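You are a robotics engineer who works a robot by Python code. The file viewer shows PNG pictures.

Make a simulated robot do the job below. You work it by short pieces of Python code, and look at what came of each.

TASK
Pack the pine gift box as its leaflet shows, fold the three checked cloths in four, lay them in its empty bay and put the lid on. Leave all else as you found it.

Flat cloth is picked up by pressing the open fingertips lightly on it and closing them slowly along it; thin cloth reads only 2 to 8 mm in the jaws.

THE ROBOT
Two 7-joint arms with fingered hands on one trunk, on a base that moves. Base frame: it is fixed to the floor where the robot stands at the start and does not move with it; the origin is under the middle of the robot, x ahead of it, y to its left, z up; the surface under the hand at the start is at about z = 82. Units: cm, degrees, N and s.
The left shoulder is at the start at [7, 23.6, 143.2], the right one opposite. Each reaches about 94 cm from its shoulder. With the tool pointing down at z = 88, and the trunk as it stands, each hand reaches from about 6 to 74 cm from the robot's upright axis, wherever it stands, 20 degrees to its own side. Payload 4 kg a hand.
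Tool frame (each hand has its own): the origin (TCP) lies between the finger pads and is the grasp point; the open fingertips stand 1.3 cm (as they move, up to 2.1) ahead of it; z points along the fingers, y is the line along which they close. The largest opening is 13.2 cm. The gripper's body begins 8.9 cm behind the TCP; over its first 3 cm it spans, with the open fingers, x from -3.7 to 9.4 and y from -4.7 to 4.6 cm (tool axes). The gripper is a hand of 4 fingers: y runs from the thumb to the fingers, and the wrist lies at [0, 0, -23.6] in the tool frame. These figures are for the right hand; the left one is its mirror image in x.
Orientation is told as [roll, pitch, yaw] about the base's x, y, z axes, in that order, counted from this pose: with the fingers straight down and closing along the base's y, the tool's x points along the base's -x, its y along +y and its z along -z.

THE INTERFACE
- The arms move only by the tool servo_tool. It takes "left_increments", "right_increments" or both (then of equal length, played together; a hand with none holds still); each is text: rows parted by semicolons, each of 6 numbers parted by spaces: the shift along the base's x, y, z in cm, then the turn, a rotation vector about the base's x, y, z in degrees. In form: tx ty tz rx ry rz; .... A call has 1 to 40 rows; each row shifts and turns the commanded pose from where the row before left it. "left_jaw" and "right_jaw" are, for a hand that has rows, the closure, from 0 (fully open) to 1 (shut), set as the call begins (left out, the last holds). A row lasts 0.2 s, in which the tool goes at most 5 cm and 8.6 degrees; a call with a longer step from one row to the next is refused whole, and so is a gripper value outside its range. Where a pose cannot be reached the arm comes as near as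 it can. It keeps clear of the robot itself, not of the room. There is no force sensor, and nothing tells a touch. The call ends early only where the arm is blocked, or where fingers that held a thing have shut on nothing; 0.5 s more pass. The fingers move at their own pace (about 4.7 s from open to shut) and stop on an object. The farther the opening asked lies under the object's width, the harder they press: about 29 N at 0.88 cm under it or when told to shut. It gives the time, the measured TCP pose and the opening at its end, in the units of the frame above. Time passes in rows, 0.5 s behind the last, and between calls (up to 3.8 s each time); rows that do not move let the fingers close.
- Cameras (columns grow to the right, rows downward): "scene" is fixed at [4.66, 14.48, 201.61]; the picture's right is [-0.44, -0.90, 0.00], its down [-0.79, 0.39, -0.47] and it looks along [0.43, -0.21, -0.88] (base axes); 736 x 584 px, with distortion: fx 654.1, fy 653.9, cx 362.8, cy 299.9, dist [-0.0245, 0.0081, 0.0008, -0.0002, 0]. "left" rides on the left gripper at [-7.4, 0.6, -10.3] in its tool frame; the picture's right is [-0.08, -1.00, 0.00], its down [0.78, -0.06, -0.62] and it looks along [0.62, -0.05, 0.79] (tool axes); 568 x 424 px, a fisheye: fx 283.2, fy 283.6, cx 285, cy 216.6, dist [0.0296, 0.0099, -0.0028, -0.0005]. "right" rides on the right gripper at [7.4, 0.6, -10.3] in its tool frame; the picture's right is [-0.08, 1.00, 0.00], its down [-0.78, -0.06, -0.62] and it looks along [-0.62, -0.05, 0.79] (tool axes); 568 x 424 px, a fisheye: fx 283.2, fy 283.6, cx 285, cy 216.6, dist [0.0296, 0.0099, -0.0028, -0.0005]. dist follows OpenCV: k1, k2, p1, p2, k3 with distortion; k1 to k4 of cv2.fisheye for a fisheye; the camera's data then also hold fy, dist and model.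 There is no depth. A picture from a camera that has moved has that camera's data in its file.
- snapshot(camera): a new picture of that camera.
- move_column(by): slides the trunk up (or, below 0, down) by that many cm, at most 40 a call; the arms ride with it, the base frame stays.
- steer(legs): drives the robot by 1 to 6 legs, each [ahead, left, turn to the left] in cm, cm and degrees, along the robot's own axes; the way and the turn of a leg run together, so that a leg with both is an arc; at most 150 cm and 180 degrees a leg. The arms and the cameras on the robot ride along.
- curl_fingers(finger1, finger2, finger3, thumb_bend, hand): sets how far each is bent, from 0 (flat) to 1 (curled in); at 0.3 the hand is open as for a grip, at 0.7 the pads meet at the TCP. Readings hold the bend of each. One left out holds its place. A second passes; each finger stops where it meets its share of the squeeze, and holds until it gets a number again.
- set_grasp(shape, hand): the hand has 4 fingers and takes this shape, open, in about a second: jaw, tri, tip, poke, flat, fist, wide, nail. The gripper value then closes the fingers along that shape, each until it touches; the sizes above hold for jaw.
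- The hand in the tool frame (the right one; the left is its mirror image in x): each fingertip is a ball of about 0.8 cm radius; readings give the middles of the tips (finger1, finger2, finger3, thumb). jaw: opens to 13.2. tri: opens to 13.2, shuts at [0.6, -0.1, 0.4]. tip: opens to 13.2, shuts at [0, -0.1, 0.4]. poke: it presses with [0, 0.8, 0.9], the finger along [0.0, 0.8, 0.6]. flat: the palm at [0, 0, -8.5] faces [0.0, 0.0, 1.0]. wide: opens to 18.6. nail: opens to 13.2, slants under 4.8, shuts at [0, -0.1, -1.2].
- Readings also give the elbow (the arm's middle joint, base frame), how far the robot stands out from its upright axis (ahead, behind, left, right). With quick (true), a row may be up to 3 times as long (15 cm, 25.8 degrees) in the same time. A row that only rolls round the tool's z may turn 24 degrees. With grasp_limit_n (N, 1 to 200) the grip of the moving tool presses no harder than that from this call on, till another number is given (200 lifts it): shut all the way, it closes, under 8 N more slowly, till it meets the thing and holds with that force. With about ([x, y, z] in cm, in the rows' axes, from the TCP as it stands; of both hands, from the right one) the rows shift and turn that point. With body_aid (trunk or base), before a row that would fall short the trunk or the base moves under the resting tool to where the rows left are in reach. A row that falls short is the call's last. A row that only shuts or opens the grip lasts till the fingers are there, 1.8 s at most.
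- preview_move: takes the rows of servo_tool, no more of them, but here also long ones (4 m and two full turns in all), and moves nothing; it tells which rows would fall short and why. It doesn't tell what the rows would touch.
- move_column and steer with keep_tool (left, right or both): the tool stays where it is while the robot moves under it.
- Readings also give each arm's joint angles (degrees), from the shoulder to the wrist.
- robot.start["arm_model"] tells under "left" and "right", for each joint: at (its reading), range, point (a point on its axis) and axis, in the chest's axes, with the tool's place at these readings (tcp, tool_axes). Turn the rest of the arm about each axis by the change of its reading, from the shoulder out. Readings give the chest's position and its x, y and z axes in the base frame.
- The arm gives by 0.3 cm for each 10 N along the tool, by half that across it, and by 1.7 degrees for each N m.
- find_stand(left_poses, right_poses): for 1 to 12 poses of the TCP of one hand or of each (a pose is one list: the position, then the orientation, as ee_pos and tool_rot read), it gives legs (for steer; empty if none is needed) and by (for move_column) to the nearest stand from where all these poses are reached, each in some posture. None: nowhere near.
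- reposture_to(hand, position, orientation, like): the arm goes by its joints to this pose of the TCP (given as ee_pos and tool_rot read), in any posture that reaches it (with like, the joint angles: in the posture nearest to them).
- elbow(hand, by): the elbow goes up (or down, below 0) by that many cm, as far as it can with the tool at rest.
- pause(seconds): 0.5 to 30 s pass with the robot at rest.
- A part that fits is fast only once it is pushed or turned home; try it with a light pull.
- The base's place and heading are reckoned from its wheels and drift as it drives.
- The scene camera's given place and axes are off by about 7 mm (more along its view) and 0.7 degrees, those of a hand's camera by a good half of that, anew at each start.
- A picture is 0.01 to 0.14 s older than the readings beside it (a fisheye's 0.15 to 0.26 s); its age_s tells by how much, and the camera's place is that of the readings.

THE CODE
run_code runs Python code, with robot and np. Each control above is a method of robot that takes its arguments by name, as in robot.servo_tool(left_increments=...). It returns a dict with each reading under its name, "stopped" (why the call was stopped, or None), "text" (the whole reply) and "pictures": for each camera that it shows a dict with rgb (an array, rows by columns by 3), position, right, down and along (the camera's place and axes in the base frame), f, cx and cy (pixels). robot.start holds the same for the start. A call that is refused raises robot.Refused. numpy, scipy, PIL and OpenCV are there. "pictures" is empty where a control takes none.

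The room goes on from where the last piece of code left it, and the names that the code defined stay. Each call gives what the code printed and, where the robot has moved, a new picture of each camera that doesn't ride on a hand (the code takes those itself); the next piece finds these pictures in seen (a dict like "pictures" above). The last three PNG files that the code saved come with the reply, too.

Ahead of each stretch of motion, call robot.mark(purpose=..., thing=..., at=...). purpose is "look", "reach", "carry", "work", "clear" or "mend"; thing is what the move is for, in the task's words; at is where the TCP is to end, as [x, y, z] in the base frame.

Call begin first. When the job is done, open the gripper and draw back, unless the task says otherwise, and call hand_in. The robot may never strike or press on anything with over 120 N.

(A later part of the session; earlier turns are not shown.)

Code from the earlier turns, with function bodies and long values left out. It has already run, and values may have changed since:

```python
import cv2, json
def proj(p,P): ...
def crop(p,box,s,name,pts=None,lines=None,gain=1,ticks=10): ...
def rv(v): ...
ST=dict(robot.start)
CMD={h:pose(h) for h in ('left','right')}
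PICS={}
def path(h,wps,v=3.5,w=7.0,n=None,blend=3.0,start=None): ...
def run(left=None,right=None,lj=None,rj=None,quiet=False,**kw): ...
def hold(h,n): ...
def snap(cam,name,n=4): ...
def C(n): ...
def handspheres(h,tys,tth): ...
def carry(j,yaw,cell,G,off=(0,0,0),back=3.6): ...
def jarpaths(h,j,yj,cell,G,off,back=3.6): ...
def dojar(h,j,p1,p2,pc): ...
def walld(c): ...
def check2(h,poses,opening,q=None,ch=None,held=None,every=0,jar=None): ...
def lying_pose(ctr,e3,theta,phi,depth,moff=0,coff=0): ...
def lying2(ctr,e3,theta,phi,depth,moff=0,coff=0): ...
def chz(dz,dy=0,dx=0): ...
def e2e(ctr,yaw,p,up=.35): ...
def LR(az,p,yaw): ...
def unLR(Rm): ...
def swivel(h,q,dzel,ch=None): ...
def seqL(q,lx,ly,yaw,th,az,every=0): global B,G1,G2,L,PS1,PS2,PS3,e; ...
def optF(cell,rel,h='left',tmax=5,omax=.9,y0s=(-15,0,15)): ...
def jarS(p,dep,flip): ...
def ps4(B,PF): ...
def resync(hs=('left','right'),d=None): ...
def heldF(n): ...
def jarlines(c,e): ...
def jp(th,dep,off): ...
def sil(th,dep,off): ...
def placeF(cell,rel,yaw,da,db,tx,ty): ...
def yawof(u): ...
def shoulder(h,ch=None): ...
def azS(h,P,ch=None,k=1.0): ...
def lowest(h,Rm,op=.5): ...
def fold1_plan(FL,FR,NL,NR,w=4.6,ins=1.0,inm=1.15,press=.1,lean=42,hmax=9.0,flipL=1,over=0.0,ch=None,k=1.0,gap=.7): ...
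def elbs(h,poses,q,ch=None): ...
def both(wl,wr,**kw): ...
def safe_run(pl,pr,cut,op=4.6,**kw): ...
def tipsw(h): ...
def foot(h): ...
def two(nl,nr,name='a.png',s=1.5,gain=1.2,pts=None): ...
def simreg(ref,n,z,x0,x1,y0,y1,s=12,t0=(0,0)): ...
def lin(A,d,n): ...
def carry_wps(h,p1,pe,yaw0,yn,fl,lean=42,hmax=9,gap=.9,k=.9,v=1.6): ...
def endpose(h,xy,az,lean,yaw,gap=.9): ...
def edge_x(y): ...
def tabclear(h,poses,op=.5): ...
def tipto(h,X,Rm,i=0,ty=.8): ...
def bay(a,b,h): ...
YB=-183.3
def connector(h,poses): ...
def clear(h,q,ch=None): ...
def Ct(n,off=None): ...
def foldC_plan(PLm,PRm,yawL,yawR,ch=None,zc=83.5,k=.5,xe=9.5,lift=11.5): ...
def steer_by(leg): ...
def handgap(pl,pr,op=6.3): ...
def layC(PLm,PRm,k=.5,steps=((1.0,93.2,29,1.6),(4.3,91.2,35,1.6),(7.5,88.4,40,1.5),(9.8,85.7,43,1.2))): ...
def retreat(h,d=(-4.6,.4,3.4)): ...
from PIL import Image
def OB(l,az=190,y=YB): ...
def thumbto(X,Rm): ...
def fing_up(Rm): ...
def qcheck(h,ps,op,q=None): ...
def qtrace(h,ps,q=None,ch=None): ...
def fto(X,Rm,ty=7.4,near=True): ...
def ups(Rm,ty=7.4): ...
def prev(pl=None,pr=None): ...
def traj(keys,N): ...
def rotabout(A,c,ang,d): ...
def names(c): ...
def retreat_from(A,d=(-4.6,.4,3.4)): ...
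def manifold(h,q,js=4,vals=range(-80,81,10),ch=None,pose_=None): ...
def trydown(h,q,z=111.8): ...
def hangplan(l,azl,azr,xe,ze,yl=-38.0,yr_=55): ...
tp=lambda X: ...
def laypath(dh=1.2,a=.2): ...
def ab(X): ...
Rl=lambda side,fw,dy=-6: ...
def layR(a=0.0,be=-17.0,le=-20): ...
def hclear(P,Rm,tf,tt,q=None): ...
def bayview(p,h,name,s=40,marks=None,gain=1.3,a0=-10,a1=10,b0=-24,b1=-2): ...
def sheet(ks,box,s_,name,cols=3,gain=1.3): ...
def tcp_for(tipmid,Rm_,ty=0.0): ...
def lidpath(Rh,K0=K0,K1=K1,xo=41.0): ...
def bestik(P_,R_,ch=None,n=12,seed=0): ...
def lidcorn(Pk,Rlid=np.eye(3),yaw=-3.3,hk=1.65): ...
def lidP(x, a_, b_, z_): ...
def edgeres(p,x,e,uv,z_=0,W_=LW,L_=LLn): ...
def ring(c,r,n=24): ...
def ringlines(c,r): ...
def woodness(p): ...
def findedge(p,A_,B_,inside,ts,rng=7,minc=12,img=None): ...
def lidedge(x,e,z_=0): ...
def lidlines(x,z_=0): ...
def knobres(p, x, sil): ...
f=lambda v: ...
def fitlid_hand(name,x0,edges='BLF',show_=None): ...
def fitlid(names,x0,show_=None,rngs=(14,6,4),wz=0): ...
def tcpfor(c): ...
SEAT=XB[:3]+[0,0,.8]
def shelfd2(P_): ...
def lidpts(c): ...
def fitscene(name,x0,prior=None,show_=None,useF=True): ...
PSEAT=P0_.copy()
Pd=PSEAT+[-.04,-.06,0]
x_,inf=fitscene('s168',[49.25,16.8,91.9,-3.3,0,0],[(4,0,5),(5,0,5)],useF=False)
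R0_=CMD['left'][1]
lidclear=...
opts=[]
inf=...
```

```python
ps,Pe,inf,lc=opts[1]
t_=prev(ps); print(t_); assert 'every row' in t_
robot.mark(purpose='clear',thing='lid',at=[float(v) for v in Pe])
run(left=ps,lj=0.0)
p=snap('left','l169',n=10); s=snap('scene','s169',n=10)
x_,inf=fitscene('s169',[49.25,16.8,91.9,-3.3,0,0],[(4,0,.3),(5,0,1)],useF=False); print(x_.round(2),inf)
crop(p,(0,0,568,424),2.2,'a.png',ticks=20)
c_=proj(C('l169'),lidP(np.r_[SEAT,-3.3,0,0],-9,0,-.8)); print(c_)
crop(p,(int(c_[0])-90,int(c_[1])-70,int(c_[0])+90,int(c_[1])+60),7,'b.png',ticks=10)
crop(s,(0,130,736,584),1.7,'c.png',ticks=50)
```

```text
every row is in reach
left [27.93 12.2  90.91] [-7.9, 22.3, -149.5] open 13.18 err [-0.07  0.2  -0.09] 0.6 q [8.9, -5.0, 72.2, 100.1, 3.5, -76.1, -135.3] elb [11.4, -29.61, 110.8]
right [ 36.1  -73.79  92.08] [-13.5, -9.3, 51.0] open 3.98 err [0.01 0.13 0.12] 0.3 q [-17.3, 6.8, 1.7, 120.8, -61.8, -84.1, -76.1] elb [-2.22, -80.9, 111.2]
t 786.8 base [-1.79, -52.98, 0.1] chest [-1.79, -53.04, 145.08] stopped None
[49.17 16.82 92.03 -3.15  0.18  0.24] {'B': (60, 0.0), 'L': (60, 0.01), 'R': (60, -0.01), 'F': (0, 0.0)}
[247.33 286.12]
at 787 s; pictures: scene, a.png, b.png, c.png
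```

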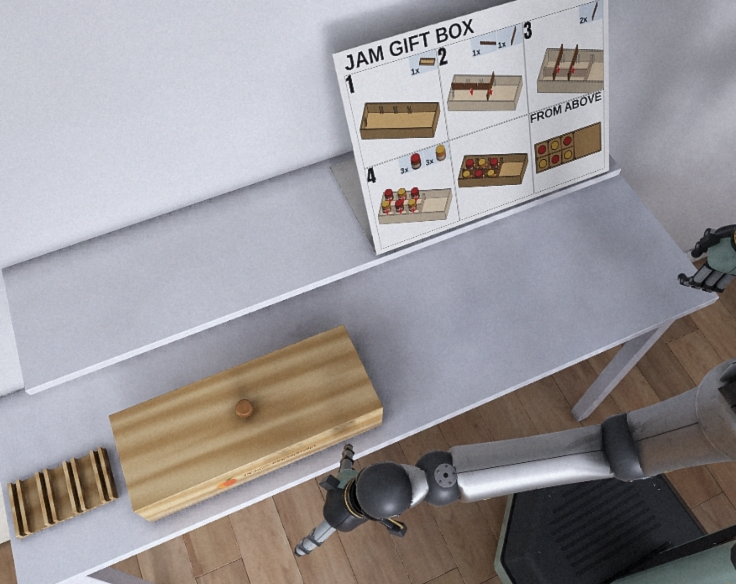

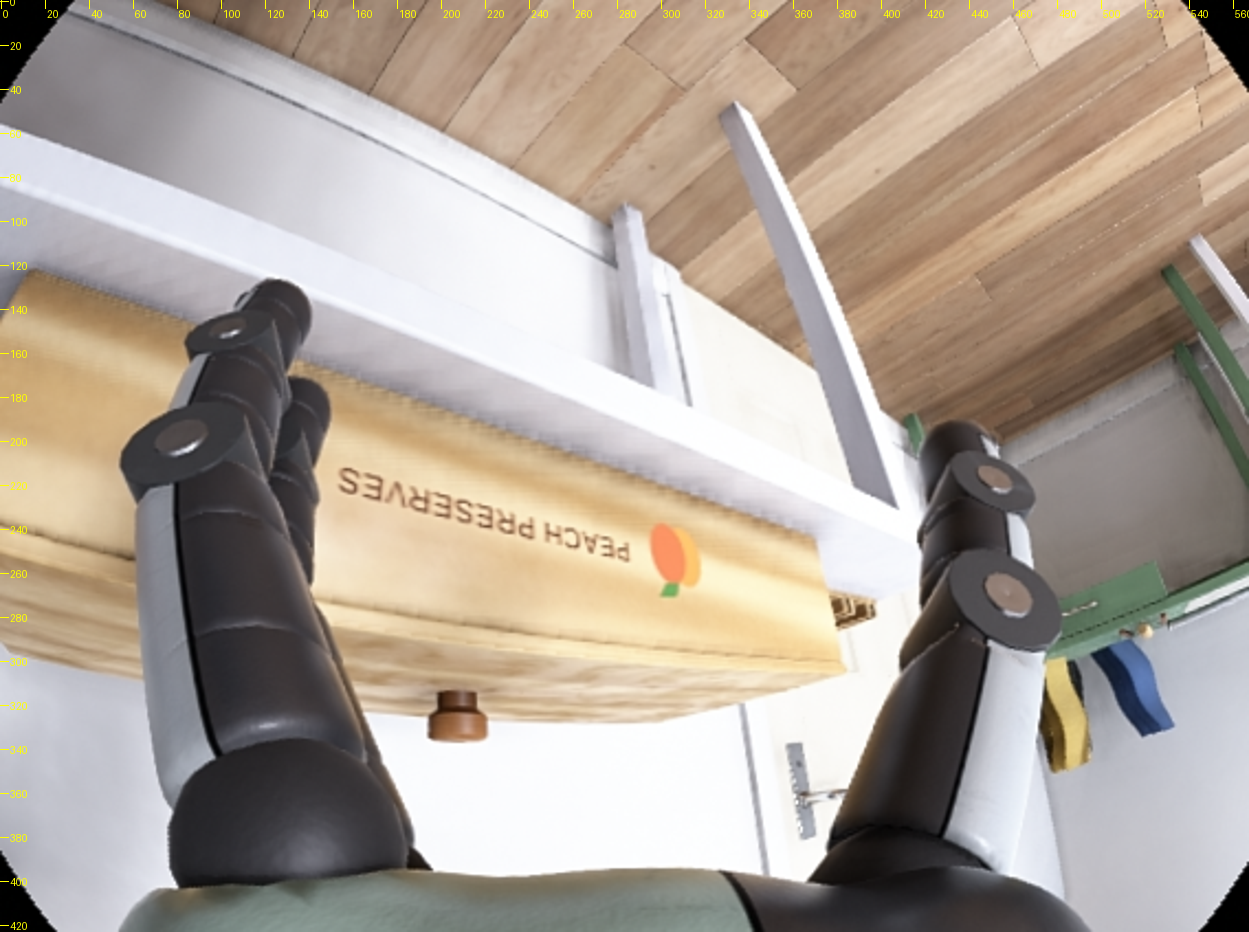

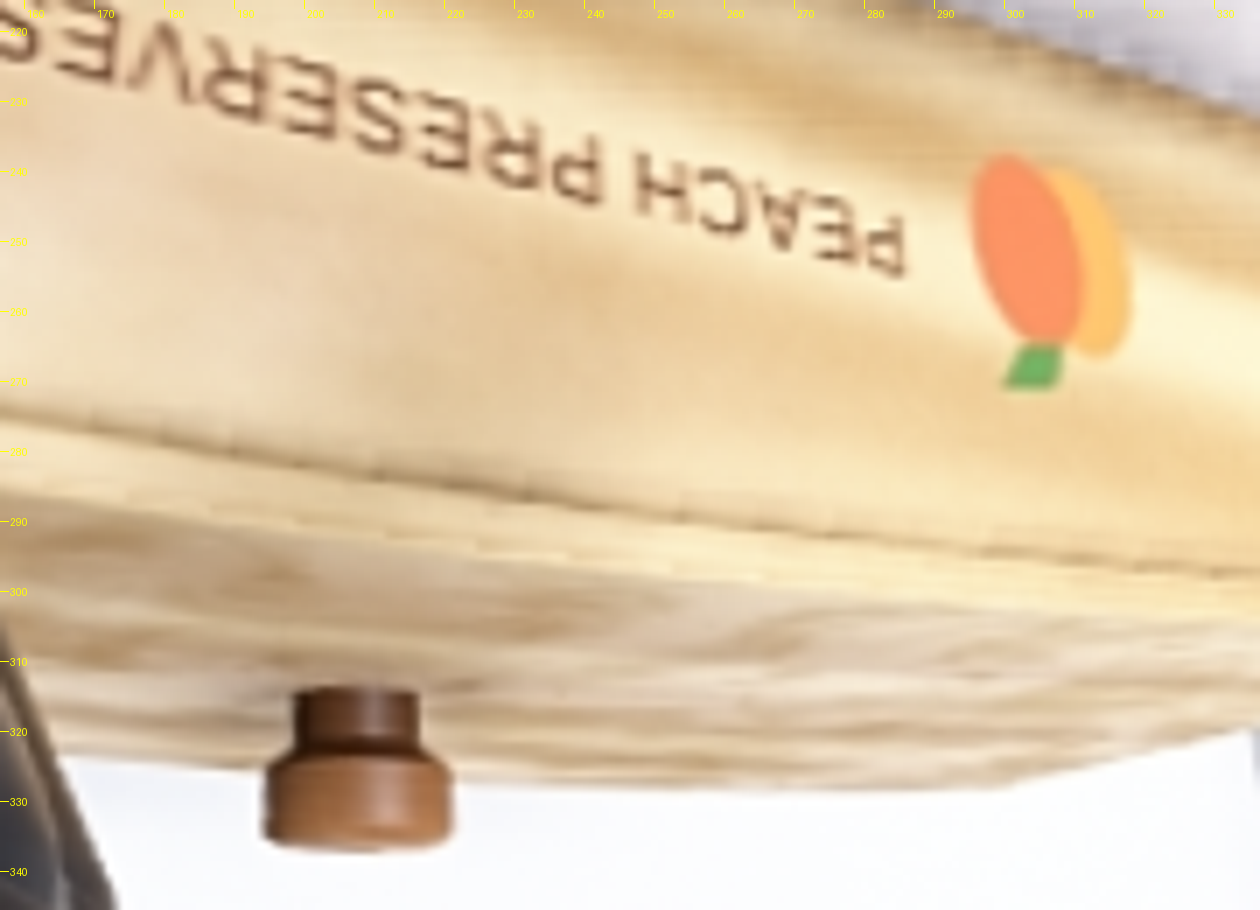

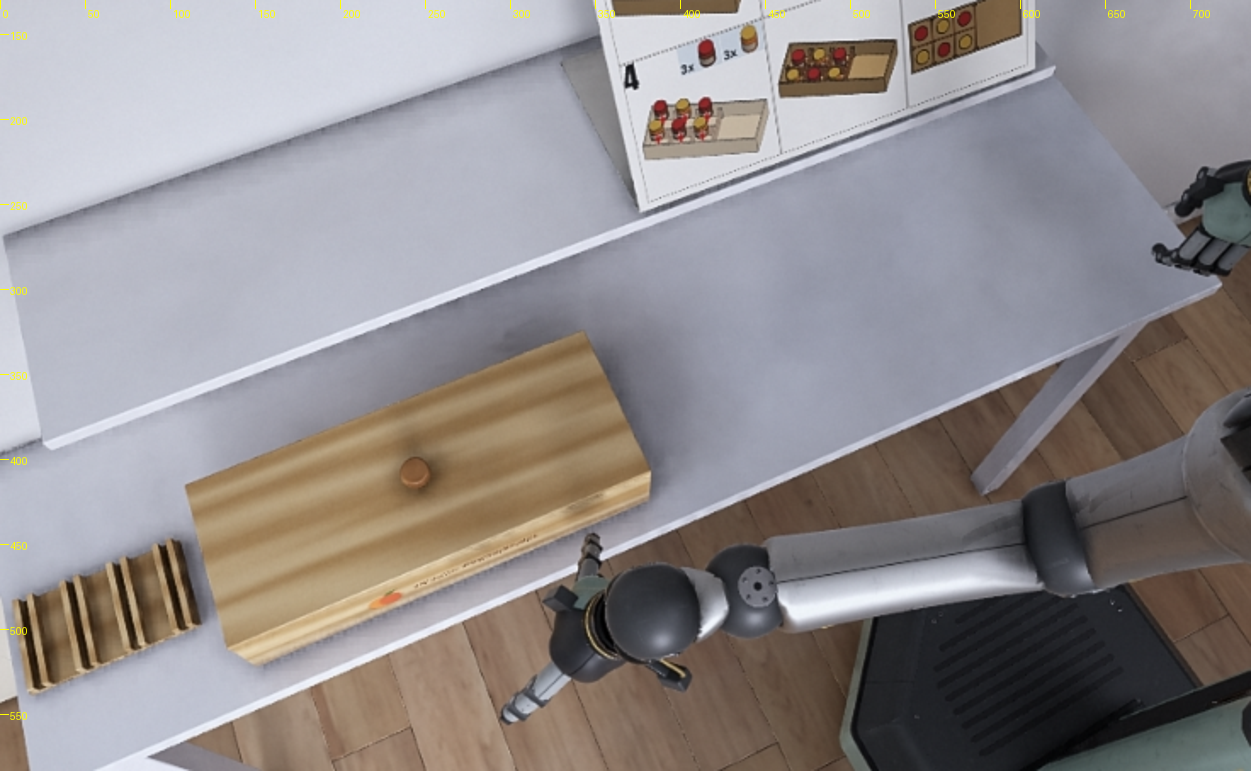

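```python
a_=robot.start['pictures']['scene']['rgb']; b_=PICS['s169']['rgb']
S_=Image.new('RGB',(1472,584)); S_.paste(Image.fromarray(a_),(0,0)); S_.paste(Image.fromarray(b_),(736,0)); S_.save('a.png')
for nm,(u0,v0,u1,v1) in {'leaflet':(345,40,600,230),'rack':(8,450,105,535),'box front':(200,455,330,500)}.items():
    g=lambda im:cv2.cvtColor(im,cv2.COLOR_RGB2GRAY)[v0:v1,u0:u1].astype(np.float32)
    print(nm,cv2.phaseCorrelate(g(a_),g(b_),cv2.createHanningWindow((u1-u0,v1-v0),cv2.CV_32F)))
```

```text
leaflet ((0.010704687399382351, 0.003843162665518207), 0.971377888151134)
rack ((5.090675748161935, 12.041585946929793), 0.07481574545966255)
box front ((1.6878056990772023, -0.06071471728235167), 0.7790148894384564)
at 787 s; pictures: a.png
```

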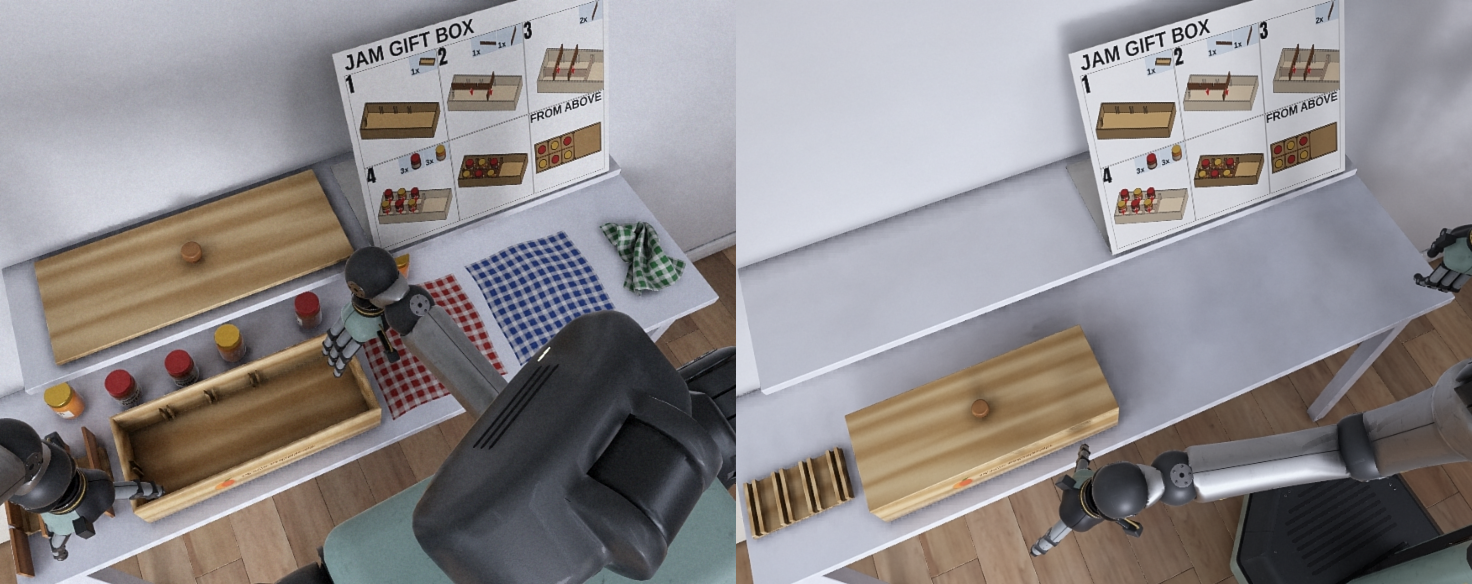

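Request:
hand_in()

```text
Handed in.
```

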